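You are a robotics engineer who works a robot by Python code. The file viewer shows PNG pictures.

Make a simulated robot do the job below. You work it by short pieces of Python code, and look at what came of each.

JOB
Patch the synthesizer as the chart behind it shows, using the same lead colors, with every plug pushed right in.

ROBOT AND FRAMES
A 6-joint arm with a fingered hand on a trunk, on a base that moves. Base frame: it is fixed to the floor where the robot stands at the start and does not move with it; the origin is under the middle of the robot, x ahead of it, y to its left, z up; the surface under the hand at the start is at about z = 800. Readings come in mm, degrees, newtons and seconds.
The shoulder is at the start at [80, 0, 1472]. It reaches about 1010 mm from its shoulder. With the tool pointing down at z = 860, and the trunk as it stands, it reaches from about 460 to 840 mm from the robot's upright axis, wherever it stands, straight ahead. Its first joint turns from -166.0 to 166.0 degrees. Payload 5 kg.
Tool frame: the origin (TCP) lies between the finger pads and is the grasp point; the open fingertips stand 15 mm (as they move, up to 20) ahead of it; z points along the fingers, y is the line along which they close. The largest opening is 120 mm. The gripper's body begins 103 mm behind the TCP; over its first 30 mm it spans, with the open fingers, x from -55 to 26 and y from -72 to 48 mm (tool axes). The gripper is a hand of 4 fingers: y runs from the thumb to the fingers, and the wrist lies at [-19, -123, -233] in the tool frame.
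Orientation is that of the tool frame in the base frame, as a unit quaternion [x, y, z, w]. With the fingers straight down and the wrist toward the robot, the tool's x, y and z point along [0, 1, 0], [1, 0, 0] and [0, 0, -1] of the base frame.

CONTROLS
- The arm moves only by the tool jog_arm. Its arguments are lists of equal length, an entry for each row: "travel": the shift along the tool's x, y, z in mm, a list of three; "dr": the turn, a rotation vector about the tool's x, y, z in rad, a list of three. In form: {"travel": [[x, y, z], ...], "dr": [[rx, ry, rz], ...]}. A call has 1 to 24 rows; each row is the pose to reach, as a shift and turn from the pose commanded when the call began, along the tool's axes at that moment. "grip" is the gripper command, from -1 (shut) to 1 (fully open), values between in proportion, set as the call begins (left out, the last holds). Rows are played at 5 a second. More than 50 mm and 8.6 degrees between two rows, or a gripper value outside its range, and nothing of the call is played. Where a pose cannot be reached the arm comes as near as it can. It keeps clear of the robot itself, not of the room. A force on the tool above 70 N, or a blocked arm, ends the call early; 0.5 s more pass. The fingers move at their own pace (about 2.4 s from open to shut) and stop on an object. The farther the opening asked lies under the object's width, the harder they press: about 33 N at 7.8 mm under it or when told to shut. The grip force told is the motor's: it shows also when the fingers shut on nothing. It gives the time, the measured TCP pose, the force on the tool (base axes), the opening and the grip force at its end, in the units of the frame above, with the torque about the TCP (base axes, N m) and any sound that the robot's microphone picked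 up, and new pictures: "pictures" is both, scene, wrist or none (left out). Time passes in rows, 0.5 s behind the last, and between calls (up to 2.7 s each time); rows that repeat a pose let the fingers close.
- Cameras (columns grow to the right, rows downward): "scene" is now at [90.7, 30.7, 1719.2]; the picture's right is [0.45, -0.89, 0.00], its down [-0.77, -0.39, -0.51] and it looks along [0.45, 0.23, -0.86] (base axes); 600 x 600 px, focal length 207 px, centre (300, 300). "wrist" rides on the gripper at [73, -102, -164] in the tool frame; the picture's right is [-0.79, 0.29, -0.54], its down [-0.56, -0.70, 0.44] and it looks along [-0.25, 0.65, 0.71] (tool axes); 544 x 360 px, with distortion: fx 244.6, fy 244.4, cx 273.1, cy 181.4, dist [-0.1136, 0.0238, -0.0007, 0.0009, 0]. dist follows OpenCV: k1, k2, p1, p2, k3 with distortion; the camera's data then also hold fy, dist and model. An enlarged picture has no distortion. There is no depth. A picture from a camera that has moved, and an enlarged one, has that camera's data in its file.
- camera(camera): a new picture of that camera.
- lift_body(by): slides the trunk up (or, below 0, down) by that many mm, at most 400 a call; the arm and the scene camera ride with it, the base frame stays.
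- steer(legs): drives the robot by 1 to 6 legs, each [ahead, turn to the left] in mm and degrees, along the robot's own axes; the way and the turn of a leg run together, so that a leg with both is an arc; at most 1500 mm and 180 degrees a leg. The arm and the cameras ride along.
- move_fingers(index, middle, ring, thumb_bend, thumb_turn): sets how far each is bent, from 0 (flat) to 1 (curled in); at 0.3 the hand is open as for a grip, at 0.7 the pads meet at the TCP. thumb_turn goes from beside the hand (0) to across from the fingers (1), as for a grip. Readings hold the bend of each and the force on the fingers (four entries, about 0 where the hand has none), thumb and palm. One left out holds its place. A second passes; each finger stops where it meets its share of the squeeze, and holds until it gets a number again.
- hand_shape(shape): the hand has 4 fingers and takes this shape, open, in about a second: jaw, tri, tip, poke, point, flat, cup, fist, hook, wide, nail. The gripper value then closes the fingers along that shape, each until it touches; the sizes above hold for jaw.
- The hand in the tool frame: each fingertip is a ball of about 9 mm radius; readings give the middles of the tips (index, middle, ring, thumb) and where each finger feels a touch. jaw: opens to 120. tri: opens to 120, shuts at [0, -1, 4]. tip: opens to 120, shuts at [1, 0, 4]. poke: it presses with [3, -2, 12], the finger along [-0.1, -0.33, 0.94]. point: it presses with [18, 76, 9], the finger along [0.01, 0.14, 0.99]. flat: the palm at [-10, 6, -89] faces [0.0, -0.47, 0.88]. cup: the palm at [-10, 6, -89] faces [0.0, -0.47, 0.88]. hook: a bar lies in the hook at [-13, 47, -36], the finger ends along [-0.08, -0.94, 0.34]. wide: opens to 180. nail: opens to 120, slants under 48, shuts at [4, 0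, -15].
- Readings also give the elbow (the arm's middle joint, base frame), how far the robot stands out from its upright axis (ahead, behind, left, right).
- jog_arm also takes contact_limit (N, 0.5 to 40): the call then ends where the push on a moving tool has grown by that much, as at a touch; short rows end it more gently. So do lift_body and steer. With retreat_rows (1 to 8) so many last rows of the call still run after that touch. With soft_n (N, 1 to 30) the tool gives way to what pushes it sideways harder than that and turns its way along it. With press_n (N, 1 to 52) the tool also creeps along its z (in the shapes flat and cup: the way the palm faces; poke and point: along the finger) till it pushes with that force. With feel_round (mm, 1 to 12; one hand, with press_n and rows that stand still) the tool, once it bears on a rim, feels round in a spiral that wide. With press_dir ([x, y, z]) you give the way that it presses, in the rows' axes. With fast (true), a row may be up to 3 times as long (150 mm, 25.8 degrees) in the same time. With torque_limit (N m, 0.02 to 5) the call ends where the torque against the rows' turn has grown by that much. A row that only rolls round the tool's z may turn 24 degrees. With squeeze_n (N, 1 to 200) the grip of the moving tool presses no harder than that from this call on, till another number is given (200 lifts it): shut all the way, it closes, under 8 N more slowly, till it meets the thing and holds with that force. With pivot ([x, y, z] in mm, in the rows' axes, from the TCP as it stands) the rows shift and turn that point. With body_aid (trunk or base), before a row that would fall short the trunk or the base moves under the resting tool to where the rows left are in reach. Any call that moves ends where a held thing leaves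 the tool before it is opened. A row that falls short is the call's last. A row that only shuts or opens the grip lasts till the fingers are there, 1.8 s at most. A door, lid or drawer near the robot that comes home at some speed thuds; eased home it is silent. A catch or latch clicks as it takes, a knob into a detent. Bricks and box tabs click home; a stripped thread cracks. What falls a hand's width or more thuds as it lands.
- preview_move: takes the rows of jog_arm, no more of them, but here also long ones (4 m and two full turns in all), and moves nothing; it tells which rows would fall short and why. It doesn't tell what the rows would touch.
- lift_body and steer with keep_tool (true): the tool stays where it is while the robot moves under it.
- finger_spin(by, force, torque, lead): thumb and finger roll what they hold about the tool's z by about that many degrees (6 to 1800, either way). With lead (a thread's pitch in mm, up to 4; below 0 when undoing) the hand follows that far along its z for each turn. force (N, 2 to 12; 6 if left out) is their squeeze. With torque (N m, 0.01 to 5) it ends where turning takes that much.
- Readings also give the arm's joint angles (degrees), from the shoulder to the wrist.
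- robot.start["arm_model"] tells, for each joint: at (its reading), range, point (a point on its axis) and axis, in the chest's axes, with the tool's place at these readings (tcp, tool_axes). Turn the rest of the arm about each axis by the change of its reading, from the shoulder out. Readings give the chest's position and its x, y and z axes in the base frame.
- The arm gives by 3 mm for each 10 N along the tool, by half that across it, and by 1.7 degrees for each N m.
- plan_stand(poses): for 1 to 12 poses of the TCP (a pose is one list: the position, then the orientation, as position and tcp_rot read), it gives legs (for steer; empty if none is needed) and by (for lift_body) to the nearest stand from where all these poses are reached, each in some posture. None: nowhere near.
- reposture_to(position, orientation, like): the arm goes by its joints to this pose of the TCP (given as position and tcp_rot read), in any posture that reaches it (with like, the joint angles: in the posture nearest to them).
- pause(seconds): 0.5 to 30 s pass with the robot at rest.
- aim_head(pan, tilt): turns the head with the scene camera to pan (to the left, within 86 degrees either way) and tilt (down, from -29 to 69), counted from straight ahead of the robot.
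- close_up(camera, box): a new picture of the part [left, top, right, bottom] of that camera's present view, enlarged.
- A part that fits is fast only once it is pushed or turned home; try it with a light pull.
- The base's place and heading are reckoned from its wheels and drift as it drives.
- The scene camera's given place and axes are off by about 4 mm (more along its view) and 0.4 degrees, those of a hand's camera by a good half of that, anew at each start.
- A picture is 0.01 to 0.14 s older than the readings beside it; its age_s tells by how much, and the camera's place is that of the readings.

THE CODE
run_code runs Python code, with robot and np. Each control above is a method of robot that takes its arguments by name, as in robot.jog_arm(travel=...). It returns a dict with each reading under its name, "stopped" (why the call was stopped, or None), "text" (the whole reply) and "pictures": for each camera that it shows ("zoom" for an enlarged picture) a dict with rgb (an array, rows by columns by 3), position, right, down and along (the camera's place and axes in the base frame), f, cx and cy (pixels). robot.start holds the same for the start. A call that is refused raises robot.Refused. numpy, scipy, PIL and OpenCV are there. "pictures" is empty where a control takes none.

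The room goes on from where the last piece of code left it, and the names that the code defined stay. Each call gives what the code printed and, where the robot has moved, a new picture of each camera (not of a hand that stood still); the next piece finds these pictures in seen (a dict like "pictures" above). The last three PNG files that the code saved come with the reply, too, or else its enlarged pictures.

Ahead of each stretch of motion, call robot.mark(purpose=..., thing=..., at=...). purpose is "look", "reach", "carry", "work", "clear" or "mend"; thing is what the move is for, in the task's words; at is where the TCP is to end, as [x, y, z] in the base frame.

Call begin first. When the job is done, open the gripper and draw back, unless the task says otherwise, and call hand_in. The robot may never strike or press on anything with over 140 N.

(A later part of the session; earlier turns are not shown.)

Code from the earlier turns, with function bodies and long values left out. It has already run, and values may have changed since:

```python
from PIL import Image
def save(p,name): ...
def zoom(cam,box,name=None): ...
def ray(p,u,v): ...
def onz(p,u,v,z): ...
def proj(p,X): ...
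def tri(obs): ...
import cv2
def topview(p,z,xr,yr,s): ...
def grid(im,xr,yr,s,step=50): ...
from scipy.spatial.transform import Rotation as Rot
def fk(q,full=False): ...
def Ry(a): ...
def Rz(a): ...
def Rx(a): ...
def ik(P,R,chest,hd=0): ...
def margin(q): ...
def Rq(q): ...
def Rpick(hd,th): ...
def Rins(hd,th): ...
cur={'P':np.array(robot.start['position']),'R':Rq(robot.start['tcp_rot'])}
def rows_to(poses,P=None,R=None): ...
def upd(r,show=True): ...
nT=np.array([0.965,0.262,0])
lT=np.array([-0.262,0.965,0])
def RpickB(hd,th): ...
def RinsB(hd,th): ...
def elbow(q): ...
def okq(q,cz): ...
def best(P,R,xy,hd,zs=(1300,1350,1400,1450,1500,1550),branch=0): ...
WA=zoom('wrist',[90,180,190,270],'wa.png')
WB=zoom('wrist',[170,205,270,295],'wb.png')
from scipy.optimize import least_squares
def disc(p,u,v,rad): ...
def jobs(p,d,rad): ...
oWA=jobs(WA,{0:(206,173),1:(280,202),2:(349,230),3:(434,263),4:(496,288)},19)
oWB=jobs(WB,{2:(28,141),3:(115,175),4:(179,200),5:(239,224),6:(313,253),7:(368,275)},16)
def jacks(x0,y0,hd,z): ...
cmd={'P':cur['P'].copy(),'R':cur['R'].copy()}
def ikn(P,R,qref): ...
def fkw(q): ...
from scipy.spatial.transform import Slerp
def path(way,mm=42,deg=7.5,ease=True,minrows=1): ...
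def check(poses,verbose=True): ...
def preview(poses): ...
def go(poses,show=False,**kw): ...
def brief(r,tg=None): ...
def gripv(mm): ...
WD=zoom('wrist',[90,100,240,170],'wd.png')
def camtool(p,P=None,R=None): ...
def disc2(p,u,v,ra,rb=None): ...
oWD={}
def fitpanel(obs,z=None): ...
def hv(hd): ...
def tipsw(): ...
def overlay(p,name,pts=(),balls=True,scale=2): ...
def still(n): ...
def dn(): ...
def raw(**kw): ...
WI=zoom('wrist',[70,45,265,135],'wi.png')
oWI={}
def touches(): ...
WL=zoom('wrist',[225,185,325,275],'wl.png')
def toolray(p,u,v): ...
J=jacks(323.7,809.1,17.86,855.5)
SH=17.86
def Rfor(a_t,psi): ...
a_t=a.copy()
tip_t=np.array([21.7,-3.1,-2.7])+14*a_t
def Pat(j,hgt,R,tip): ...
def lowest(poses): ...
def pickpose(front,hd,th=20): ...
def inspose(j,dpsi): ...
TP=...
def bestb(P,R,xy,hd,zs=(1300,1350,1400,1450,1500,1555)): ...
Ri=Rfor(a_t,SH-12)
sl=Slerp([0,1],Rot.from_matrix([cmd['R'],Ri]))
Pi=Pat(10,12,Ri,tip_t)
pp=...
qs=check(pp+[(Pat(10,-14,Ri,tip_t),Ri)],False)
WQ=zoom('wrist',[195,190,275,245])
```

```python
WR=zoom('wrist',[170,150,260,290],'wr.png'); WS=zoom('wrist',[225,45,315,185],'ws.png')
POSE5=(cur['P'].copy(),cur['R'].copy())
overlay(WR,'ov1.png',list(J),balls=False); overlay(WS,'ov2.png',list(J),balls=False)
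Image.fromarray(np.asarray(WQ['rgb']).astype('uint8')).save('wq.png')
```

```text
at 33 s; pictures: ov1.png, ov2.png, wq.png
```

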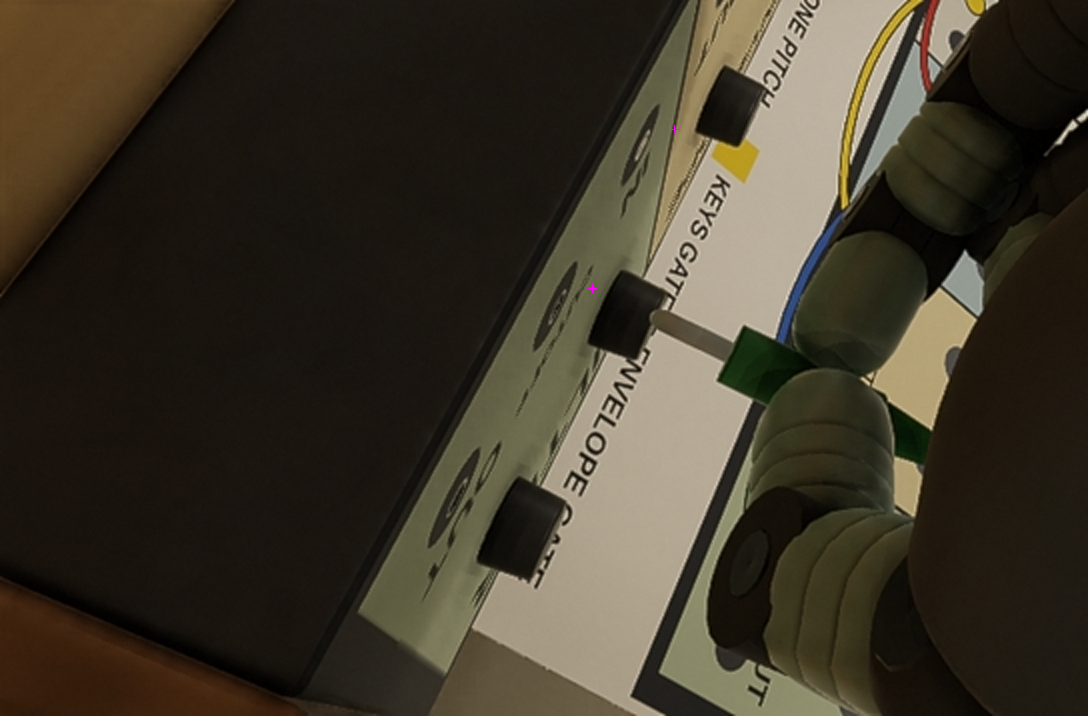

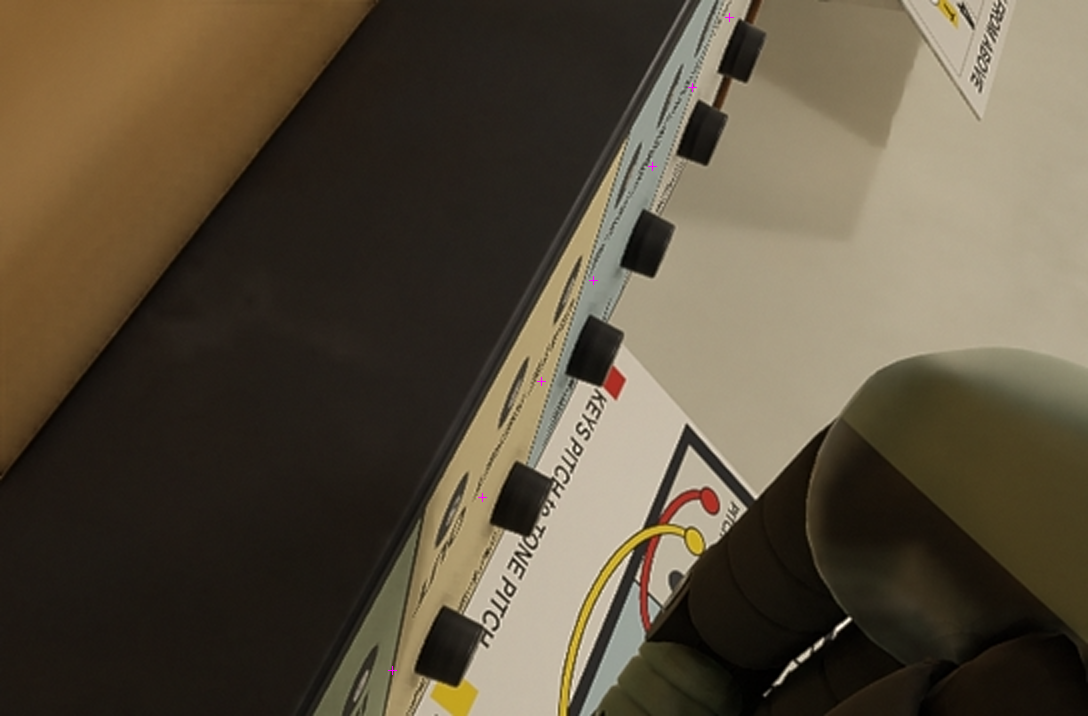

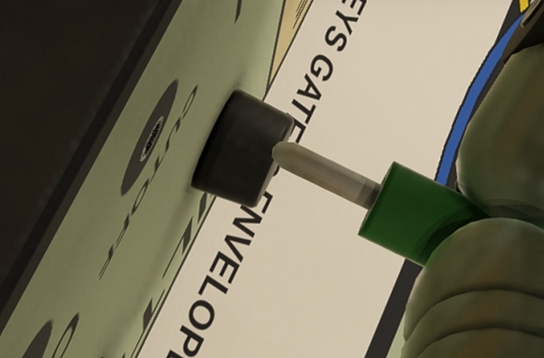

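```python
oWQ={10:np.array([150.0,137.3])}
oWR={9:np.array([640,152])/2,10:np.array([555.5,305.5])/2,11:np.array([454.5,496.5])/2}
oWS={8:np.array([452.5,509])/2,7:np.array([514,393])/2,6:np.array([567,290])/2,5:np.array([628,175])/2,4:np.array([669,95])/2}
def CR(p): return np.column_stack([p['right'],p['down'],p['along']])
VIEWS=[[(WA,oWA),(WB,oWB)],[(WD,oWD)],[(WI,oWI)],[(WQ,oWQ),(WR,oWR),(WS,oWS)]]
def adj(p,he,ex=None):
    """camera with corrected mounting (he: shift and turn in camera axes)"""
    q=dict(p); C=CR(p); t=np.array(he[:3]); w=np.radians(he[3:6])
    if ex is not None: t=t+ex[:3]; w=w+np.radians(ex[3:6])
    q['position']=p['position']+C@t; C2=C@Rot.from_rotvec(w).as_matrix()
    q['right'],q['down'],q['along']=C2[:,0],C2[:,1],C2[:,2]; return q
def bundle(VIEWS,sp=0.7,sr=0.12):
    nv=len(VIEWS)
    def f(x):
        Jx=jacks(*x[6:10]); e=list(x[:3]/3.0)+list(x[3:6]/0.3)
        for k,V in enumerate(VIEWS):
            ex=x[10+6*k:16+6*k]; e+=list(ex[:3]/sp)+list(ex[3:]/sr)
            for p,o in V:
                q=adj(p,x[:6],ex)
                for i,c in o.items(): e+=list((proj(q,Jx[i])-c)/0.7)
        return np.array(e)
    s=least_squares(f,np.r_[np.zeros(6),J[0,0],J[0,1],SH,J[0,2],np.zeros(6*nv)])
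    sd=np.sqrt(np.diag(np.linalg.inv(s.jac.T@s.jac)))
    print('he',s.x[:6],'+-',sd[:6]); print('panel',s.x[6:10],'+-',sd[6:10],'cost',s.cost); print(s.x[10:].reshape(-1,6))
    return s.x
xb=bundle(VIEWS); print(jacks(*xb[6:10])[10])
```

```text
he [ 2.02  0.11  2.77  0.01  0.05 -0.01] +- [1.2  1.08 1.76 0.14 0.12 0.11]
panel [327.17 807.19  17.9  854.12] +- [1.42 1.49 0.15 1.3 ] cost 16.666897808385585
[[-0.07  0.01  0.31  0.04 -0.01 -0.03]
 [-0.31  0.2  -0.04 -0.03 -0.05 -0.03]
 [ 0.19 -0.29  0.2   0.02  0.04  0.03]
 [ 0.3   0.07 -0.32 -0.03  0.03  0.02]]
[433.82 476.98 854.12]
at 33 s; pictures: none, as the robot has not moved
```

```python
HE=xb[:6].copy(); PAN=xb[6:10].copy(); J=jacks(*PAN); SH=PAN[2]
def cz(cam,box,name=None):
    p=zoom(cam,box,name); return adj(p,HE) if cam=='wrist' else p
WTraw=zoom('wrist',[230,200,295,245],'wt.png'); WT=adj(WTraw,HE)
def ony(p,u,v,y):
    o,d=toolray(p,u,v); return o+d*(y-o[1])/d[1]
Wq=adj(WQ,HE)
for y in (-3.5,-2.5,-1.5):
    t_=ony(Wq,273,150,y); f_=ony(Wq,377,198,y); d_=(t_-f_); print(y,t_,f_,np.linalg.norm(d_),d_/np.linalg.norm(d_),'world tip-J',cur['P']+cur['R']@t_-J[10])
Wl=adj(WL,HE); print('table',onz(Wl,121,113,805.8),onz(Wl,184,140,805.8),onz(Wl,303,187,805.8))
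```

```text
-3.5 [32.8  -3.5  -3.42] [19.62 -3.5  -6.88] 13.621289207975861 [0.97 0.   0.25] world tip-J [-8.47 -0.47 14.47]
-2.5 [32.41 -2.5  -1.76] [19.1  -2.5  -5.26] 13.764108048476652 [0.97 0.   0.25] world tip-J [-6.88  0.7  14.33]
-1.5 [32.02 -1.5  -0.1 ] [18.57 -1.5  -3.63] 13.906926888977443 [0.97 0.   0.25] world tip-J [-5.29  1.86 14.2 ]
table [347.2  392.91 805.8 ] [349.79 379.51 805.8 ] [355.42 354.7  805.8 ]
at 33 s; pictures: wt.png
```

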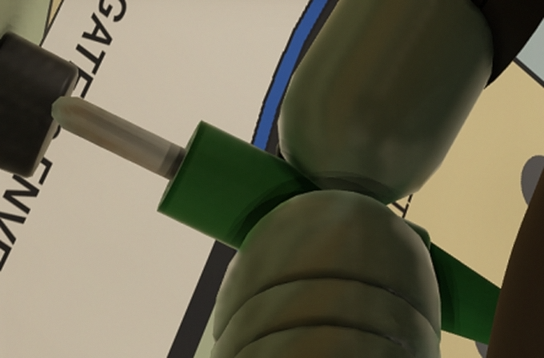

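```python
def edgeon(p,fc,tp):
    o,d1=toolray(p,*fc); _,d2=toolray(p,*tp); a=d2-d1*(d2@d1); return a/np.linalg.norm(a)
a1=edgeon(WT,(179,167),(54,106)); a2=edgeon(WT,(179,167),(179-90,167-90*(200-158)/(211-121)*1.0))
print(a1,a2,np.degrees(np.arctan2(a1[2],a1[0])),'world',cur['R']@a1)
a_t=a1; tip_t=ony(WT,54,106,-2.0); print(tip_t)
Ri=Rfor(a_t,SH-14)
bias=cur['P']-cmd['P']
Pi=Pat(10,3,Ri,tip_t)
pp=path([(Pi+[0,0,5],Ri),(Pi,Ri)],mm=8,deg=3)
qs=check(pp+[(Pat(10,-14,Ri,tip_t),Ri)])
r=go(pp)
WU=cz('wrist',[205,185,275,235]); overlay(WU,'ov.png',[J[10],J[10]+[0,0,5],J[10]+[0,0,10],cur['P']+cur['R']@tip_t],balls=False)
print(cur['P']+cur['R']@tip_t-J[10])
```

```text
[0.96 0.04 0.28] [0.96 0.03 0.29] 16.498505912204816 world [-0.02  0.04 -1.  ]
[32.2  -2.   -1.14]
[441. 482. 899.] [   7.   -9.   93.   75.  -40. -163.] m 9 dq 1
[444. 481. 891.] [   6.   -9.   91.   76.  -37. -165.] m 7 dq 3
[444. 481. 888.] [   6.   -9.   91.   77.  -37. -166.] m 6 dq 1
[444. 481. 871.] [   6.   -8.   87.   80.  -36. -171.] m 1 dq 5
clock: 33.9; position: [442.0, 480.0, 885.3]; force: [-1.3, -0.6, -1.4]; wrist_torque: [-0.02, 0.0, 0.04]; opening: 0.9; gripper_force: 8.9; finger forces: [8.5, 0.0, 0.0, 0.0, 8.8, 0.0]; fingertips: [[4.3, 8.2, -13.9], [-10.7, -2.6, -70.3], [-33.4, -5.2, -78.0], [4.1, -13.1, -16.2]]; touch: [[2.6, 1.9, -9.6], -, -, [2.2, -7.2, -10.5]]; joint angles: [6.0, -8.8, 0.0, 90.3, 77.4, -36.7, -166.7]; joints allow a turn about the tool's z of: [10.0, -160.0]
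  err [-1.81 -0.97 -2.25] [ 0.3  -0.05 -0.06] chest z 1472.6
[-1.78 -0.8   0.72]
at 34 s; pictures: scene, wrist, ov.png
```

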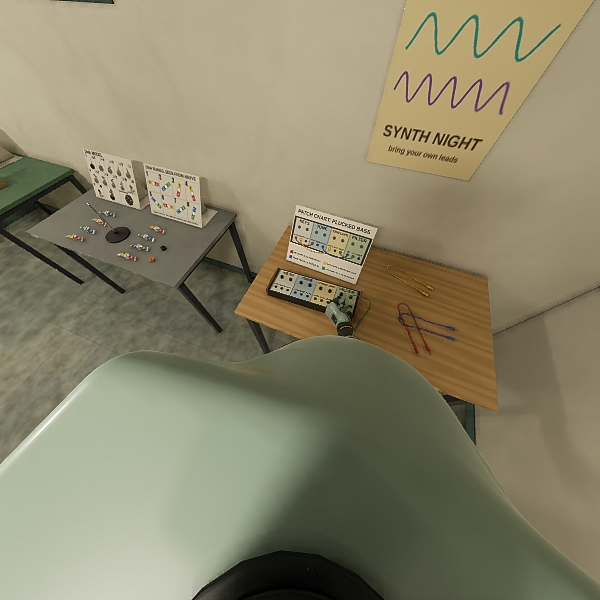

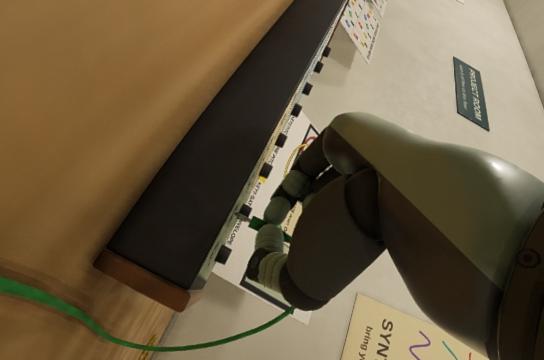

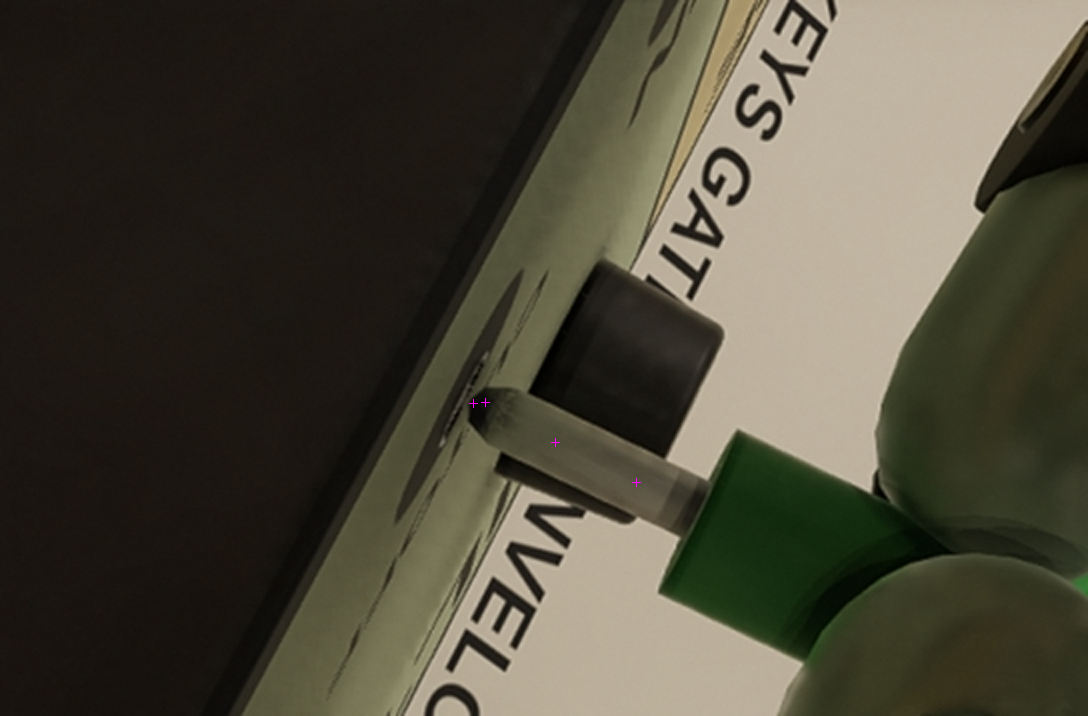

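```python
SE=zoom('scene',[333,294,353,314],'se.png')
```

```text
at 34 s; pictures: se.png
```

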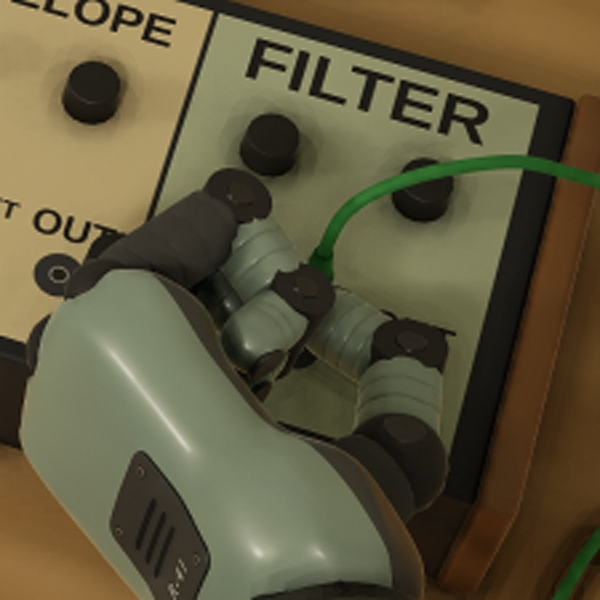

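```python
robot.mark(purpose='work',thing='green plug into FILTER CUTOFF',at=[float(v) for v in Pat(10,-14,Ri,tip_t)])
tipc=cmd['P']+cmd['R']@tip_t+np.array([1.6,1.0,0.5])
Rn=Rz(-6)@cmd['R']
r=go([(tipc-Rz(-3)@cmd['R']@tip_t,Rz(-3)@cmd['R']),(tipc-Rn@tip_t,Rn)])
print(cur['P']+cur['R']@tip_t-J[10])
WU=cz('wrist',[205,185,275,235]); overlay(WU,'ov.png',[J[10],J[10]+[0,0,5],J[10]+[0,0,10],cur['P']+cur['R']@tip_t],balls=False)
```

```text
clock: 34.8; position: [445.2, 479.4, 885.8]; force: [0.0, -0.1, -1.1]; wrist_torque: [-0.02, 0.01, -0.04]; opening: 0.9; gripper_force: 8.8; finger forces: [8.5, 0.0, 0.0, 0.0, 8.7, 0.1]; fingertips: [[4.3, 8.2, -13.9], [-10.7, -2.6, -70.3], [-33.4, -5.2, -78.0], [4.1, -13.1, -16.2]]; touch: [[2.9, 1.5, -9.3], -, -, [1.8, -6.3, -10.0]]; joint angles: [1.5, -10.0, 0.0, 91.5, 74.5, -26.3, -161.3]; joints allow a turn about the tool's z of: [10.0, -170.0]
  err [-0.57 -1.5  -2.25] [ 0.38  0.12 -0.3 ] chest z 1472.6
[ 0.95 -0.25  1.25]
at 35 s; pictures: scene, wrist, ov.png
```

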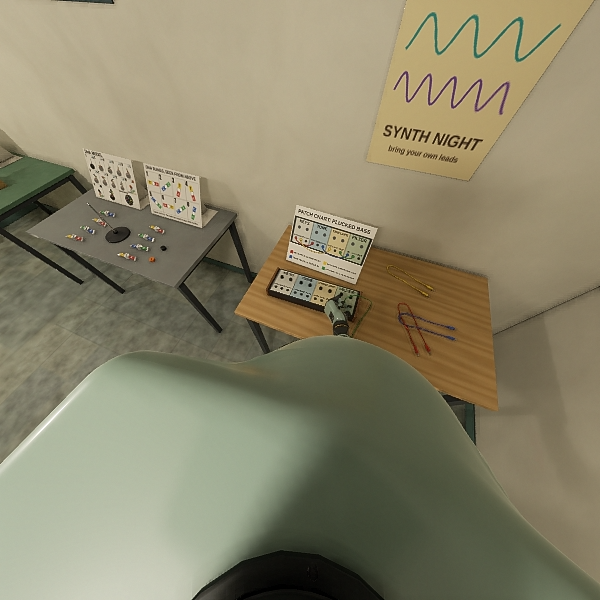

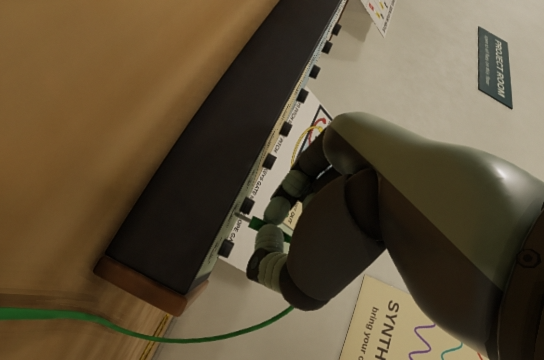

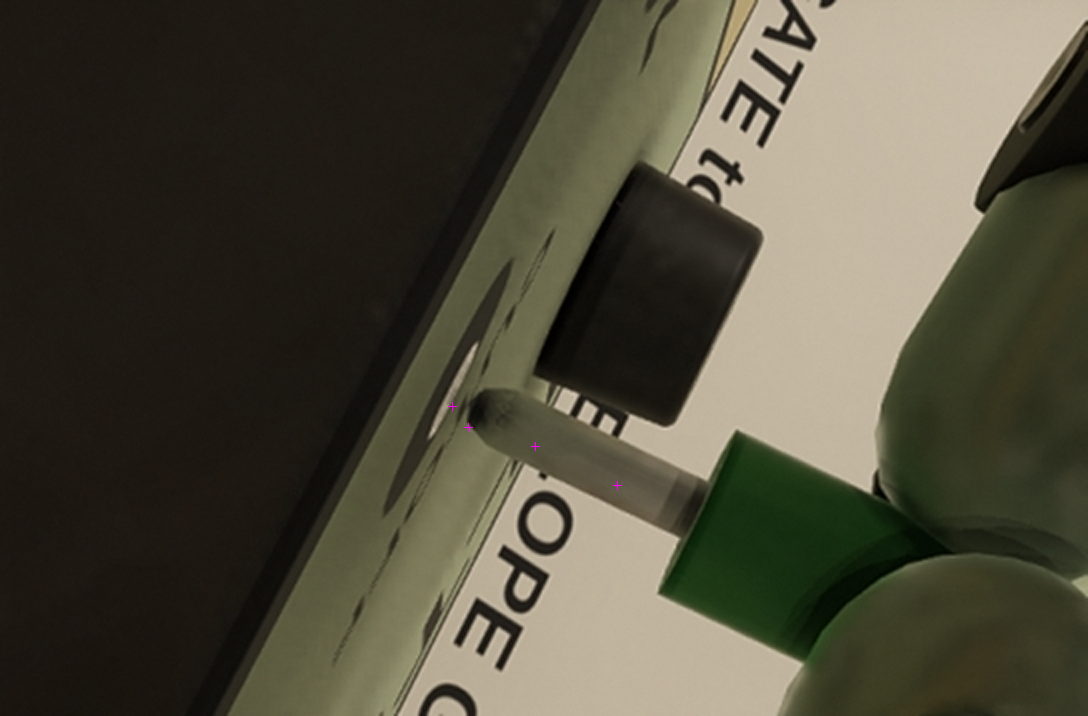

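```python
P1=cmd['P'].copy(); R1=cmd['R'].copy()
r=go([(P1-[0,0,k],R1) for k in (1.5,3,4.5,6,7.5,9)],contact_limit=3)
print(cur['P']+cur['R']@tip_t-J[10])
WU=cz('wrist',[205,185,285,245],'wu.png')
```

```text
clock: 36.0; position: [445.8, 479.9, 884.9]; force: [0.2, 0.4, 0.8]; wrist_torque: [0.0, -0.03, -0.03]; opening: 0.8; gripper_force: 13.7; finger forces: [11.6, 0.0, 0.1, 0.0, 11.7, 0.0]; fingertips: [[4.3, 8.2, -13.9], [-10.7, -2.6, -70.3], [-33.4, -5.2, -78.0], [2.7, -12.5, -17.9]]; touch: [[1.8, 1.7, -7.4], -, -, [0.8, -6.8, -10.7]]; joint angles: [1.4, -9.9, 0.0, 91.1, 75.0, -26.3, -161.9]; joints allow a turn about the tool's z of: [10.0, -170.0]; stopped in row 3: the force on the tool changed by as much as was asked; the commanded pose now lies on the row's line, as far along as the tool got
  err [ 0.03 -1.    5.85] [ 0.38  0.12 -0.3 ] chest z 1472.6
[1.55 0.25 0.35]
at 36 s; pictures: scene, wrist, wu.png
```

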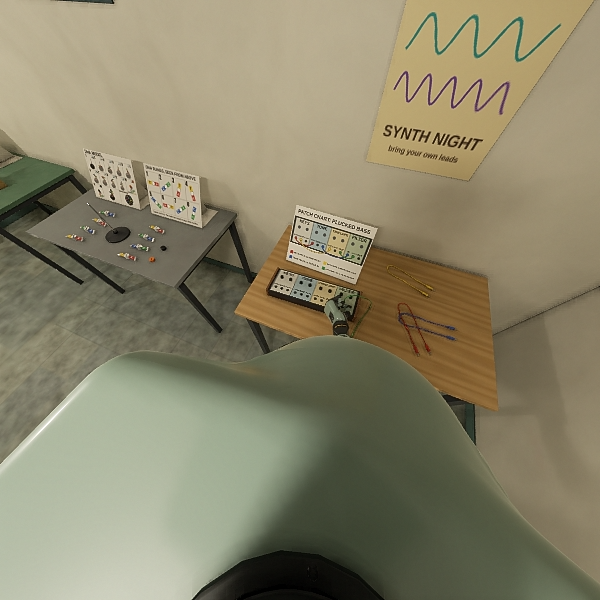

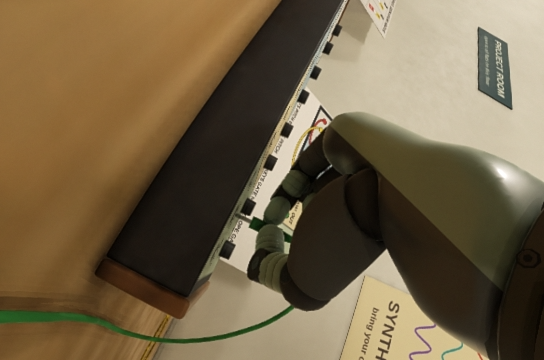

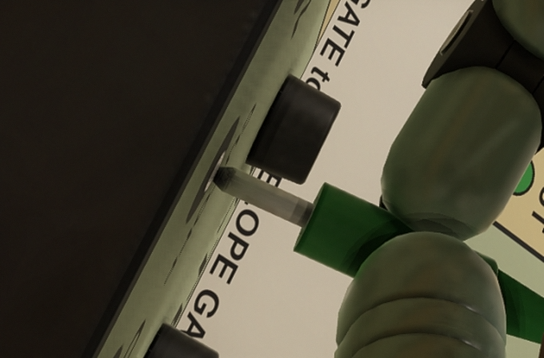

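```python
WV=cz('wrist',[222,202,248,222],'wv.png')
SF=zoom('scene',[333,294,353,314],'sf.png')
WW=cz('wrist',[230,200,295,245],'ww.png')
```

```text
at 36 s; pictures: wv.png, sf.png, ww.png
```

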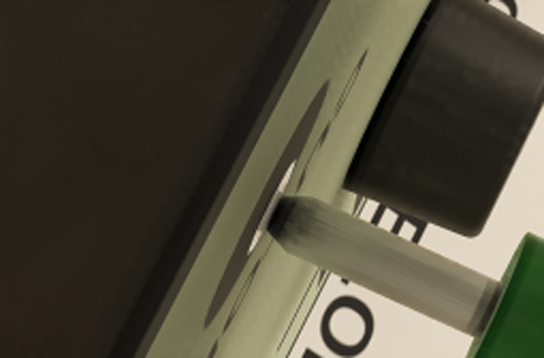

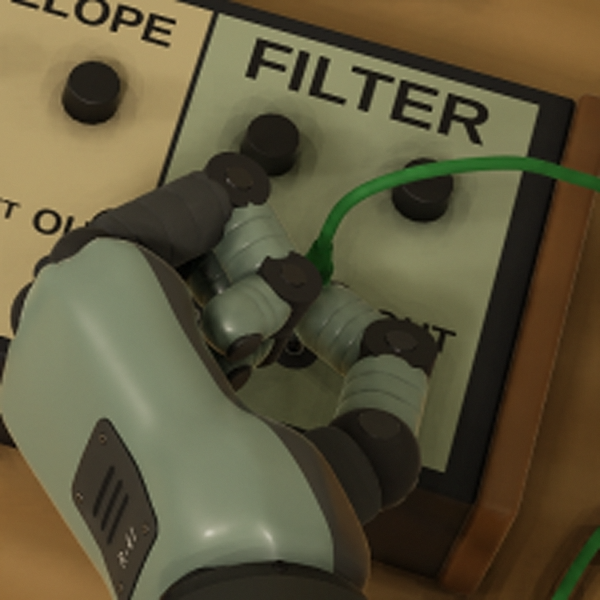

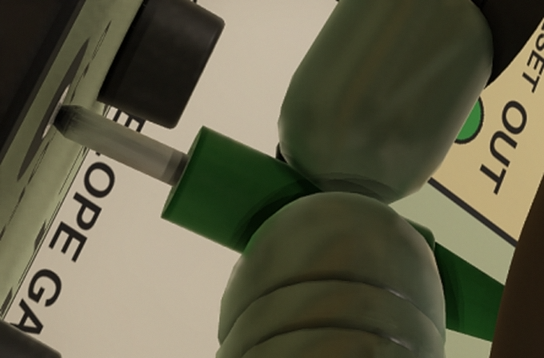

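```python
def enh(p,box,name,k=6,g=0.55):
    im=np.asarray(p['rgb']).astype('float32')[box[1]:box[3],box[0]:box[2]]
    im=(im/np.percentile(im,99.5)).clip(0,1)**g*255
    Image.fromarray(cv2.resize(im.astype('uint8'),None,fx=k,fy=k,interpolation=cv2.INTER_CUBIC)).save(name)
enh(SF,[240,230,380,390],'e1.png',5)
print(tip_t, ony(WW,54,112,-2.0), edgeon(WW,(183,171),(54,112)))
```

```text
[32.2  -2.   -1.14] [34.68 -2.   -2.78] [0.95 0.02 0.3 ]
at 36 s; pictures: e1.png
```

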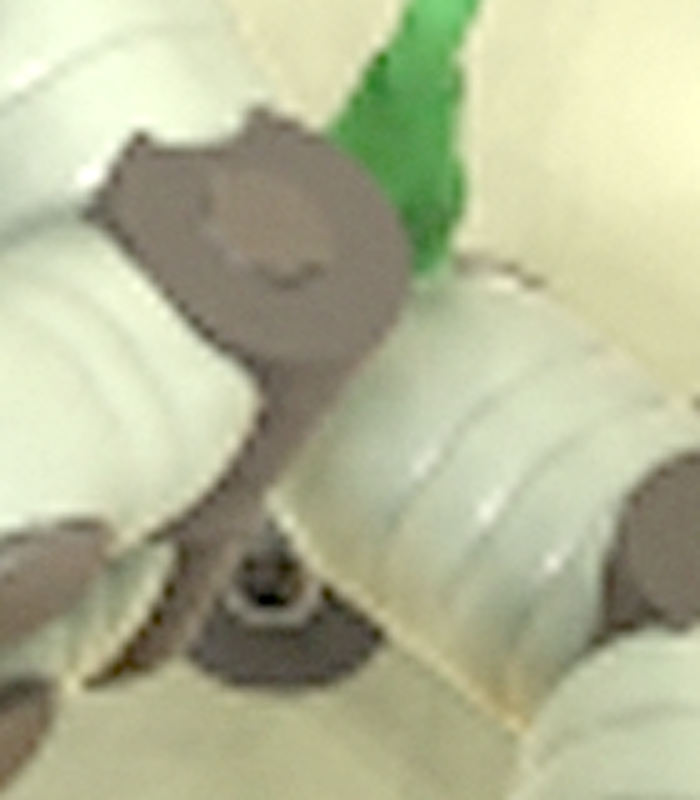

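```python
P1=cmd['P']+np.array([-1.8,-0.4,0]); R1=cmd['R'].copy()
r=go([(P1+[0,0,0.5],R1)]+[(P1-[0,0,k],R1) for k in (0,1.5,3,4.5,6,7.5,9)],contact_limit=3)
print(cur['P']+cur['R']@tip_t-J[10])
WV=cz('wrist',[205,185,285,245],'wv.png'); SF=zoom('scene',[333,294,353,314]); enh(SF,[240,230,380,390],'e1.png',5)
```

```text
clock: 37.9; position: [442.8, 479.4, 879.7]; force: [0.5, -0.4, 1.1]; wrist_torque: [-0.01, 0.02, 0.01]; opening: 0.4; gripper_force: 13.0; finger forces: [11.8, 0.0, 0.0, 0.1, 12.2, 0.1]; fingertips: [[4.3, 8.2, -13.9], [-10.8, -2.2, -69.4], [-33.4, -5.2, -78.0], [2.7, -12.5, -17.9]]; touch: [[1.7, 1.5, -8.2], -, -, [2.8, -7.7, -9.4]]; joint angles: [1.3, -10.0, 0.0, 90.6, 76.2, -26.0, -163.3]; joints allow a turn about the tool's z of: [0.0, -180.0]; stopped in row 7: the force on the tool changed by as much as was asked; the commanded pose now lies on the row's line, as far along as the tool got
  err [-1.2 -0.1  3.8] [0. 0. 0.] chest z 1472.6
[-1.45 -0.25 -4.85]
at 38 s; pictures: scene, wrist, wv.png, e1.png
```

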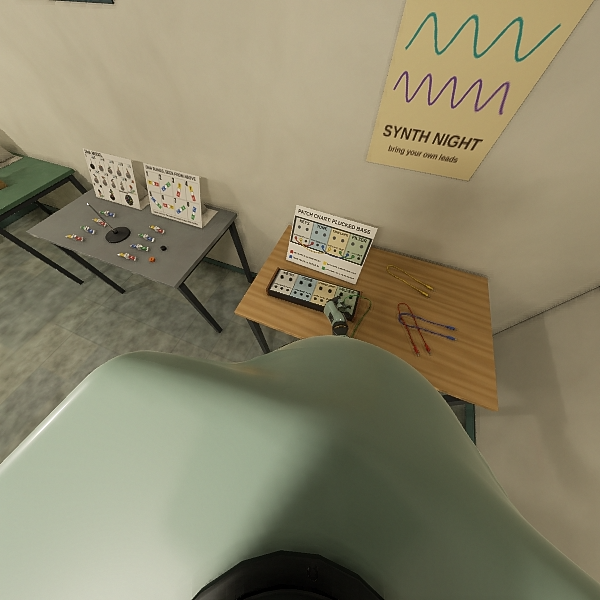

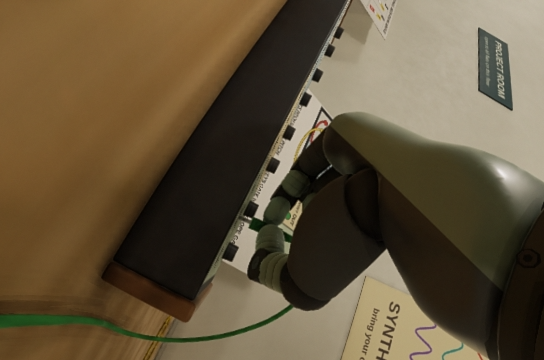

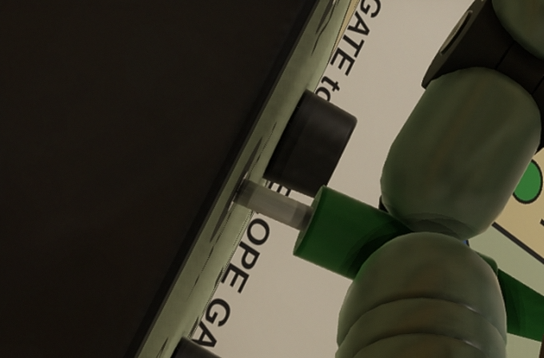

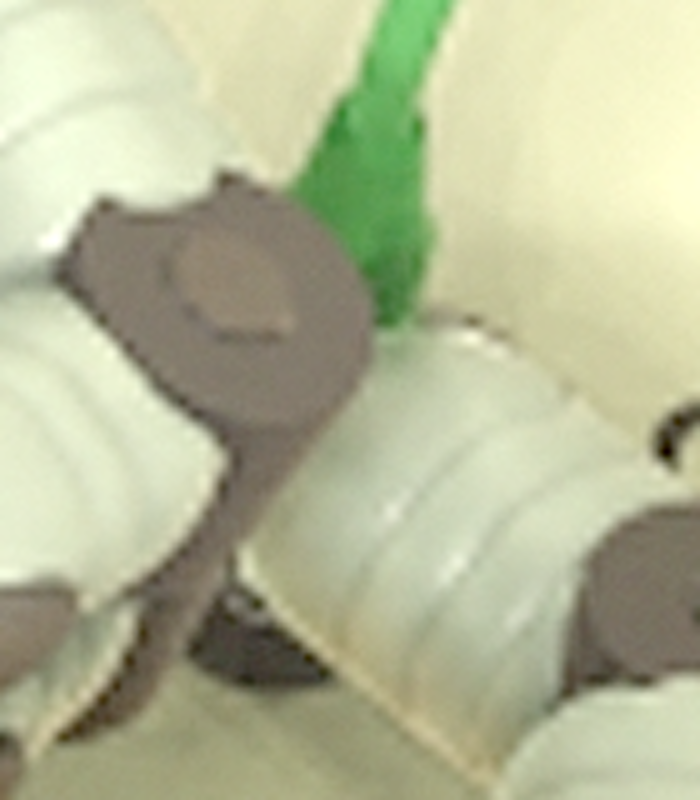

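```python
P1=cmd['P']+np.array([0.6,0.1,0]); R1=cmd['R'].copy()
r=go([(P1-[0,0,k],R1) for k in (1.5,3,4.5,6,7.5,9,10.5,12,13.5)],contact_limit=14)
print(cur['P']+cur['R']@tip_t-J[10])
WV=cz('wrist',[205,185,305,255],'wv.png')
```

```text
clock: 40.0; position: [443.7, 480.2, 871.8]; force: [-3.3, 1.2, 12.3]; wrist_torque: [0.03, 0.15, 0.02]; opening: 1.8; gripper_force: 20.1; finger forces: [19.8, 0.0, 0.0, 0.0, 24.5, 0.0]; fingertips: [[6.0, 7.7, -14.3], [-10.8, -2.2, -69.4], [-33.4, -5.2, -78.0], [1.0, -12.7, -17.5]]; touch: [[1.6, 2.7, -7.7], -, -, [0.5, -7.3, -10.1]]; joint angles: [1.5, -9.4, 0.0, 88.3, 80.1, -25.8, -167.5]; joints allow a turn about the tool's z of: [0.0, -190.0]
  err [0.3 0.7 5.6] [ 0.02 -0.32  0.17] chest z 1471.9
[ -0.37   0.53 -12.81]
at 40 s; pictures: scene, wrist, wv.png
```

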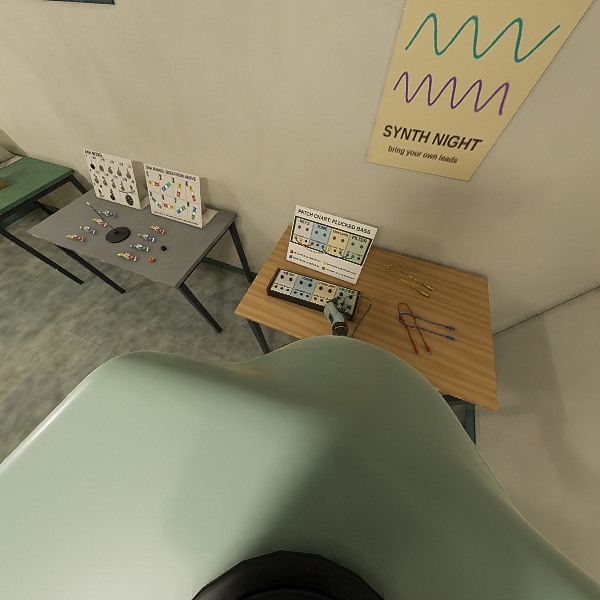

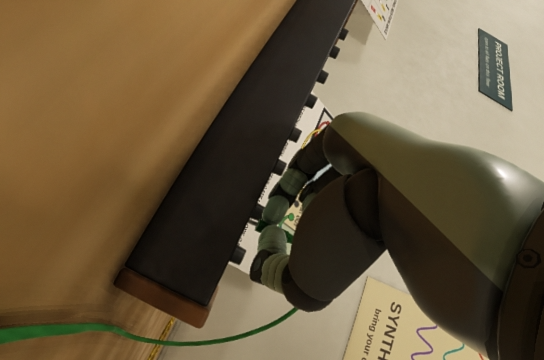

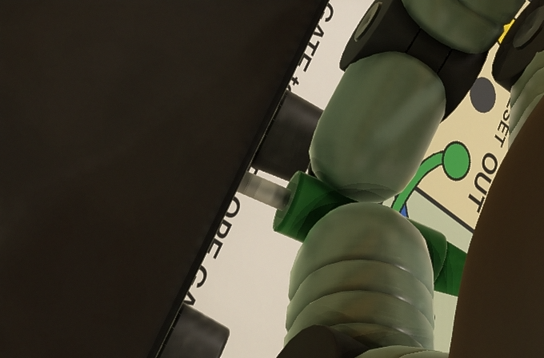

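```python
WW=cz('wrist',[230,200,295,245],'ww.png'); enh(WW,[60,60,544,340],'e2.png',2,0.6)
SF=zoom('scene',[333,294,353,314]); enh(SF,[240,210,380,390],'e1.png',4)
print(WW['position'])
for z in (0,14,40): print(proj(WW,J[10]+[0,0,z]))
```

```text
[263.15 387.72 853.92]
[163.3  177.65]
[290.77 239.02]
[526.59 352.55]
at 40 s; pictures: ww.png, e2.png, e1.png
```

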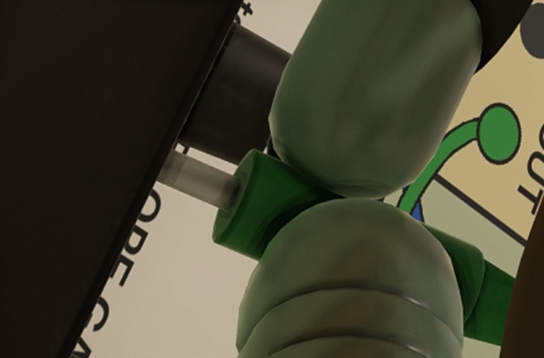

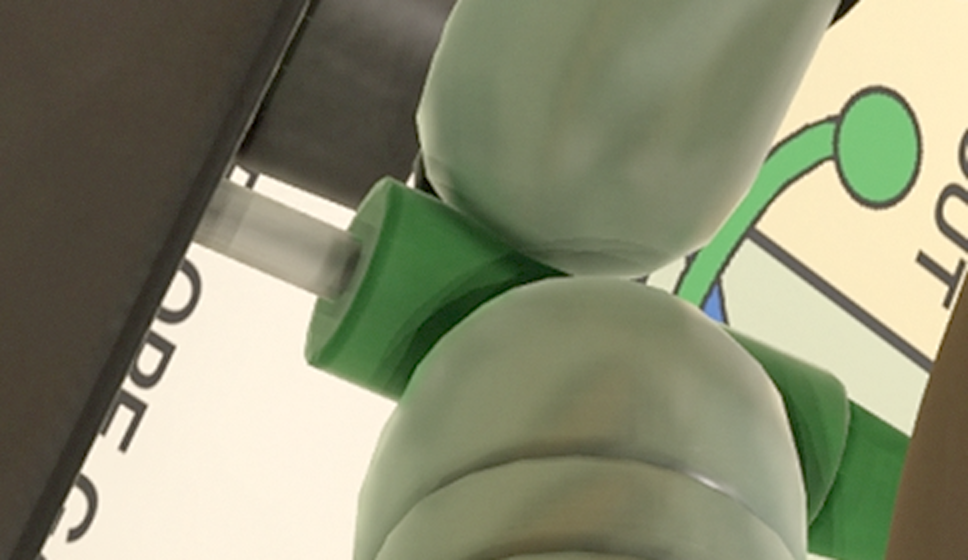

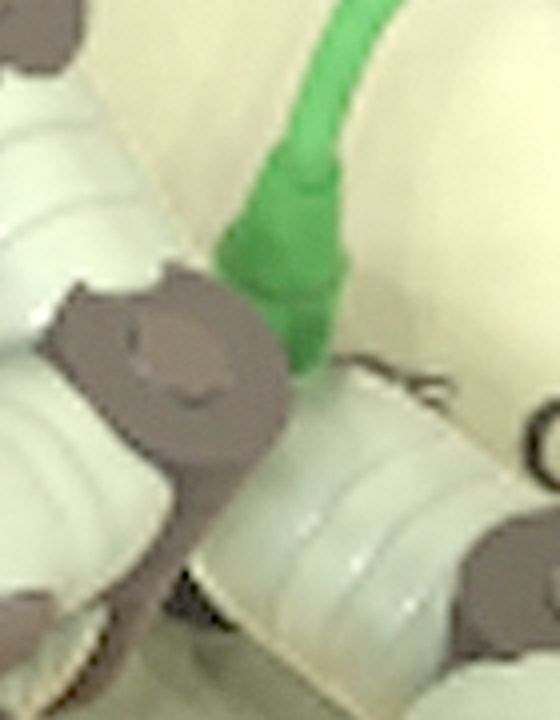

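```python
P1=cmd['P'].copy(); R1=cmd['R'].copy(); hh=hv(22)
r=go([(P1-hh*k,R1) for k in (1,2,3,4)])
print(cur['P']+cur['R']@tip_t-J[10])
WW=cz('wrist',[230,200,295,245]); enh(WW,[60,60,544,340],'e2.png',2,0.6)
```

```text
clock: 41.1; position: [441.3, 478.4, 869.7]; force: [-1.3, -0.1, 7.2]; wrist_torque: [0.0, 0.05, 0.01]; opening: 0.7; gripper_force: 20.4; finger forces: [18.4, 0.1, 0.0, 0.0, 20.9, 0.1]; fingertips: [[5.0, 7.7, -14.1], [-10.8, -2.2, -69.4], [-33.4, -5.2, -78.0], [3.2, -13.7, -17.8]]; touch: [[2.4, 2.2, -7.7], -, -, [1.6, -6.8, -9.0]]; joint angles: [1.7, -9.8, 0.0, 88.3, 80.6, -25.9, -168.3]; joints allow a turn about the tool's z of: [0.0, -190.0]
  err [1.61 0.4  3.5 ] [-0.07 -0.16  0.09] chest z 1471.6
[ -2.86  -1.3  -14.88]
at 41 s; pictures: scene, wrist, e2.png
```

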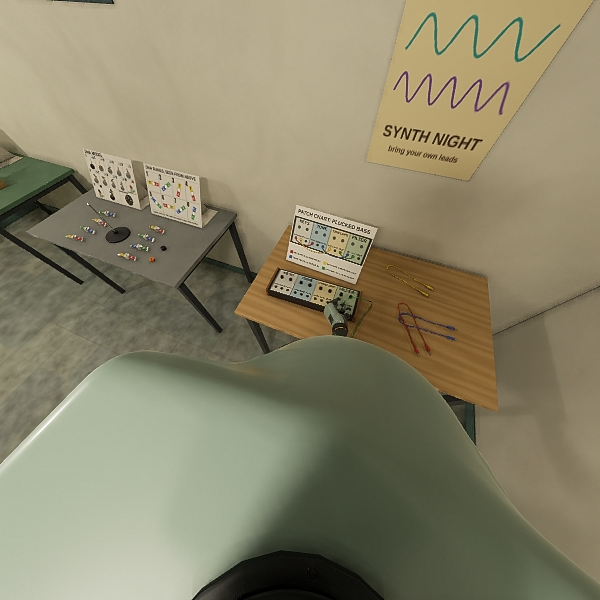

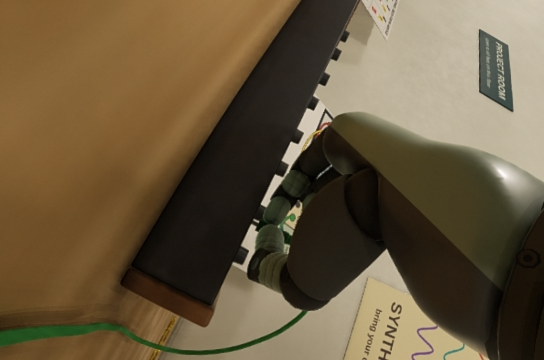

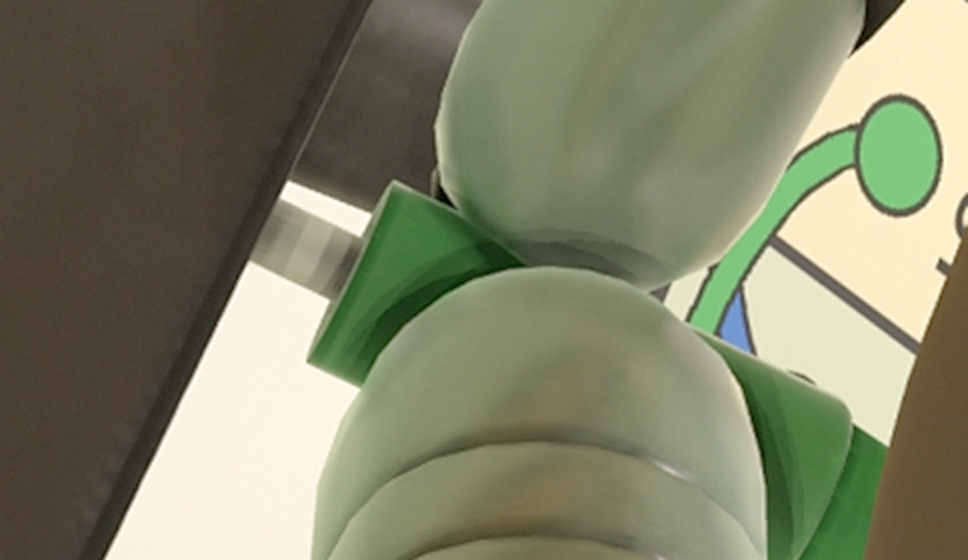

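```python
P1=cmd['P']-hh*0.8; R1=cmd['R'].copy()
print(ikn(cur['P']-[0,0,6],cur['R'],cur['q']))
r=go([(P1-[0,0,k],R1) for k in (1.5,3,4.5,6,7.5)],contact_limit=12)
print(cur['P']+cur['R']@tip_t-J[10])
WW=cz('wrist',[230,200,295,245]); enh(WW,[60,60,544,340],'e2.png',2,0.6)
```

```text
[   1.66   -9.37    0.     86.97   82.52  -25.75 -170.39]
clock: 42.5; position: [441.6, 478.7, 864.7]; force: [1.1, 2.5, 10.6]; wrist_torque: [0.03, 0.11, -0.02]; opening: 0.5; gripper_force: 19.7; finger forces: [19.2, 0.0, 0.1, 0.0, 19.7, 0.0]; fingertips: [[5.0, 7.7, -14.1], [-10.8, -2.2, -69.4], [-33.4, -5.2, -78.0], [2.8, -13.2, -16.2]]; touch: [[1.9, 1.9, -8.2], -, -, [1.4, -6.9, -8.9]]; joint angles: [1.8, -9.6, 0.0, 87.1, 83.1, -25.9, -171.0]; joints allow a turn about the tool's z of: [0.0, -190.0]; heard: snap
  err [2.65 1.   6.  ] [ 0.08 -0.41  0.08] chest z 1472.5
[ -2.43  -0.92 -19.93]
at 42 s; pictures: scene, wrist, e2.png
```

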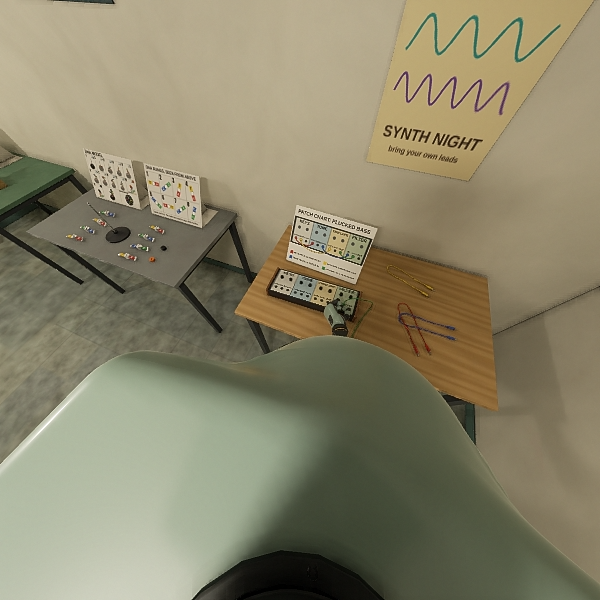

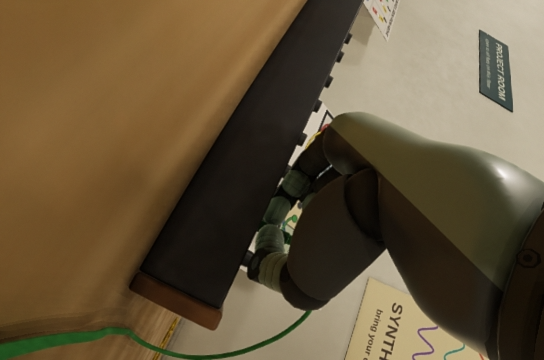

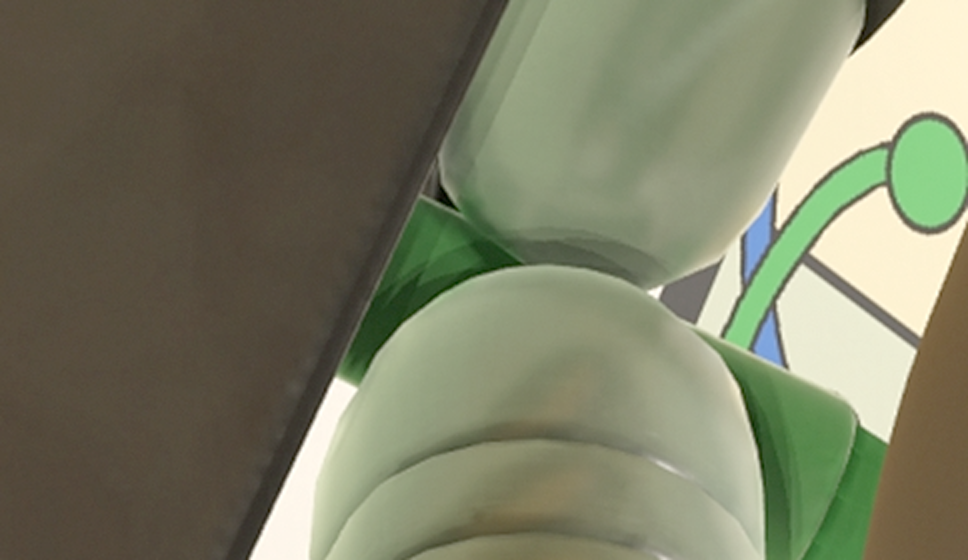

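```python
P1=cmd['P']+hh*0.8; R1=cmd['R'].copy()
r=go([(P1+[0,0,k],R1) for k in (3,6,8.5,8.5,8.5)])
WW=cz('wrist',[230,200,295,245]); enh(WW,[60,60,544,340],'e2.png',2,0.6)
```

```text
clock: 43.5; position: [441.0, 478.6, 867.0]; force: [1.5, -0.2, -3.5]; mean force: [0.43, -0.41, -2.87]; wrist_torque: [-0.03, -0.02, 0.0]; opening: 0.0; gripper_force: 20.4; finger forces: [17.3, 0.0, 0.0, 0.0, 20.1, 0.1]; fingertips: [[5.0, 7.7, -14.1], [-10.8, -2.2, -69.4], [-33.4, -5.2, -78.0], [5.4, -14.3, -15.9]]; touch: [[3.2, 1.4, -7.8], -, -, [2.2, -6.5, -8.1]]; joint angles: [1.7, -9.9, 0.0, 88.1, 81.0, -25.9, -168.7]; joints allow a turn about the tool's z of: [0.0, -190.0]
  err [ 1.31  0.6  -0.2 ] [-0.07  0.    0.09] chest z 1471.4
at 44 s; pictures: scene, wrist, e2.png
```

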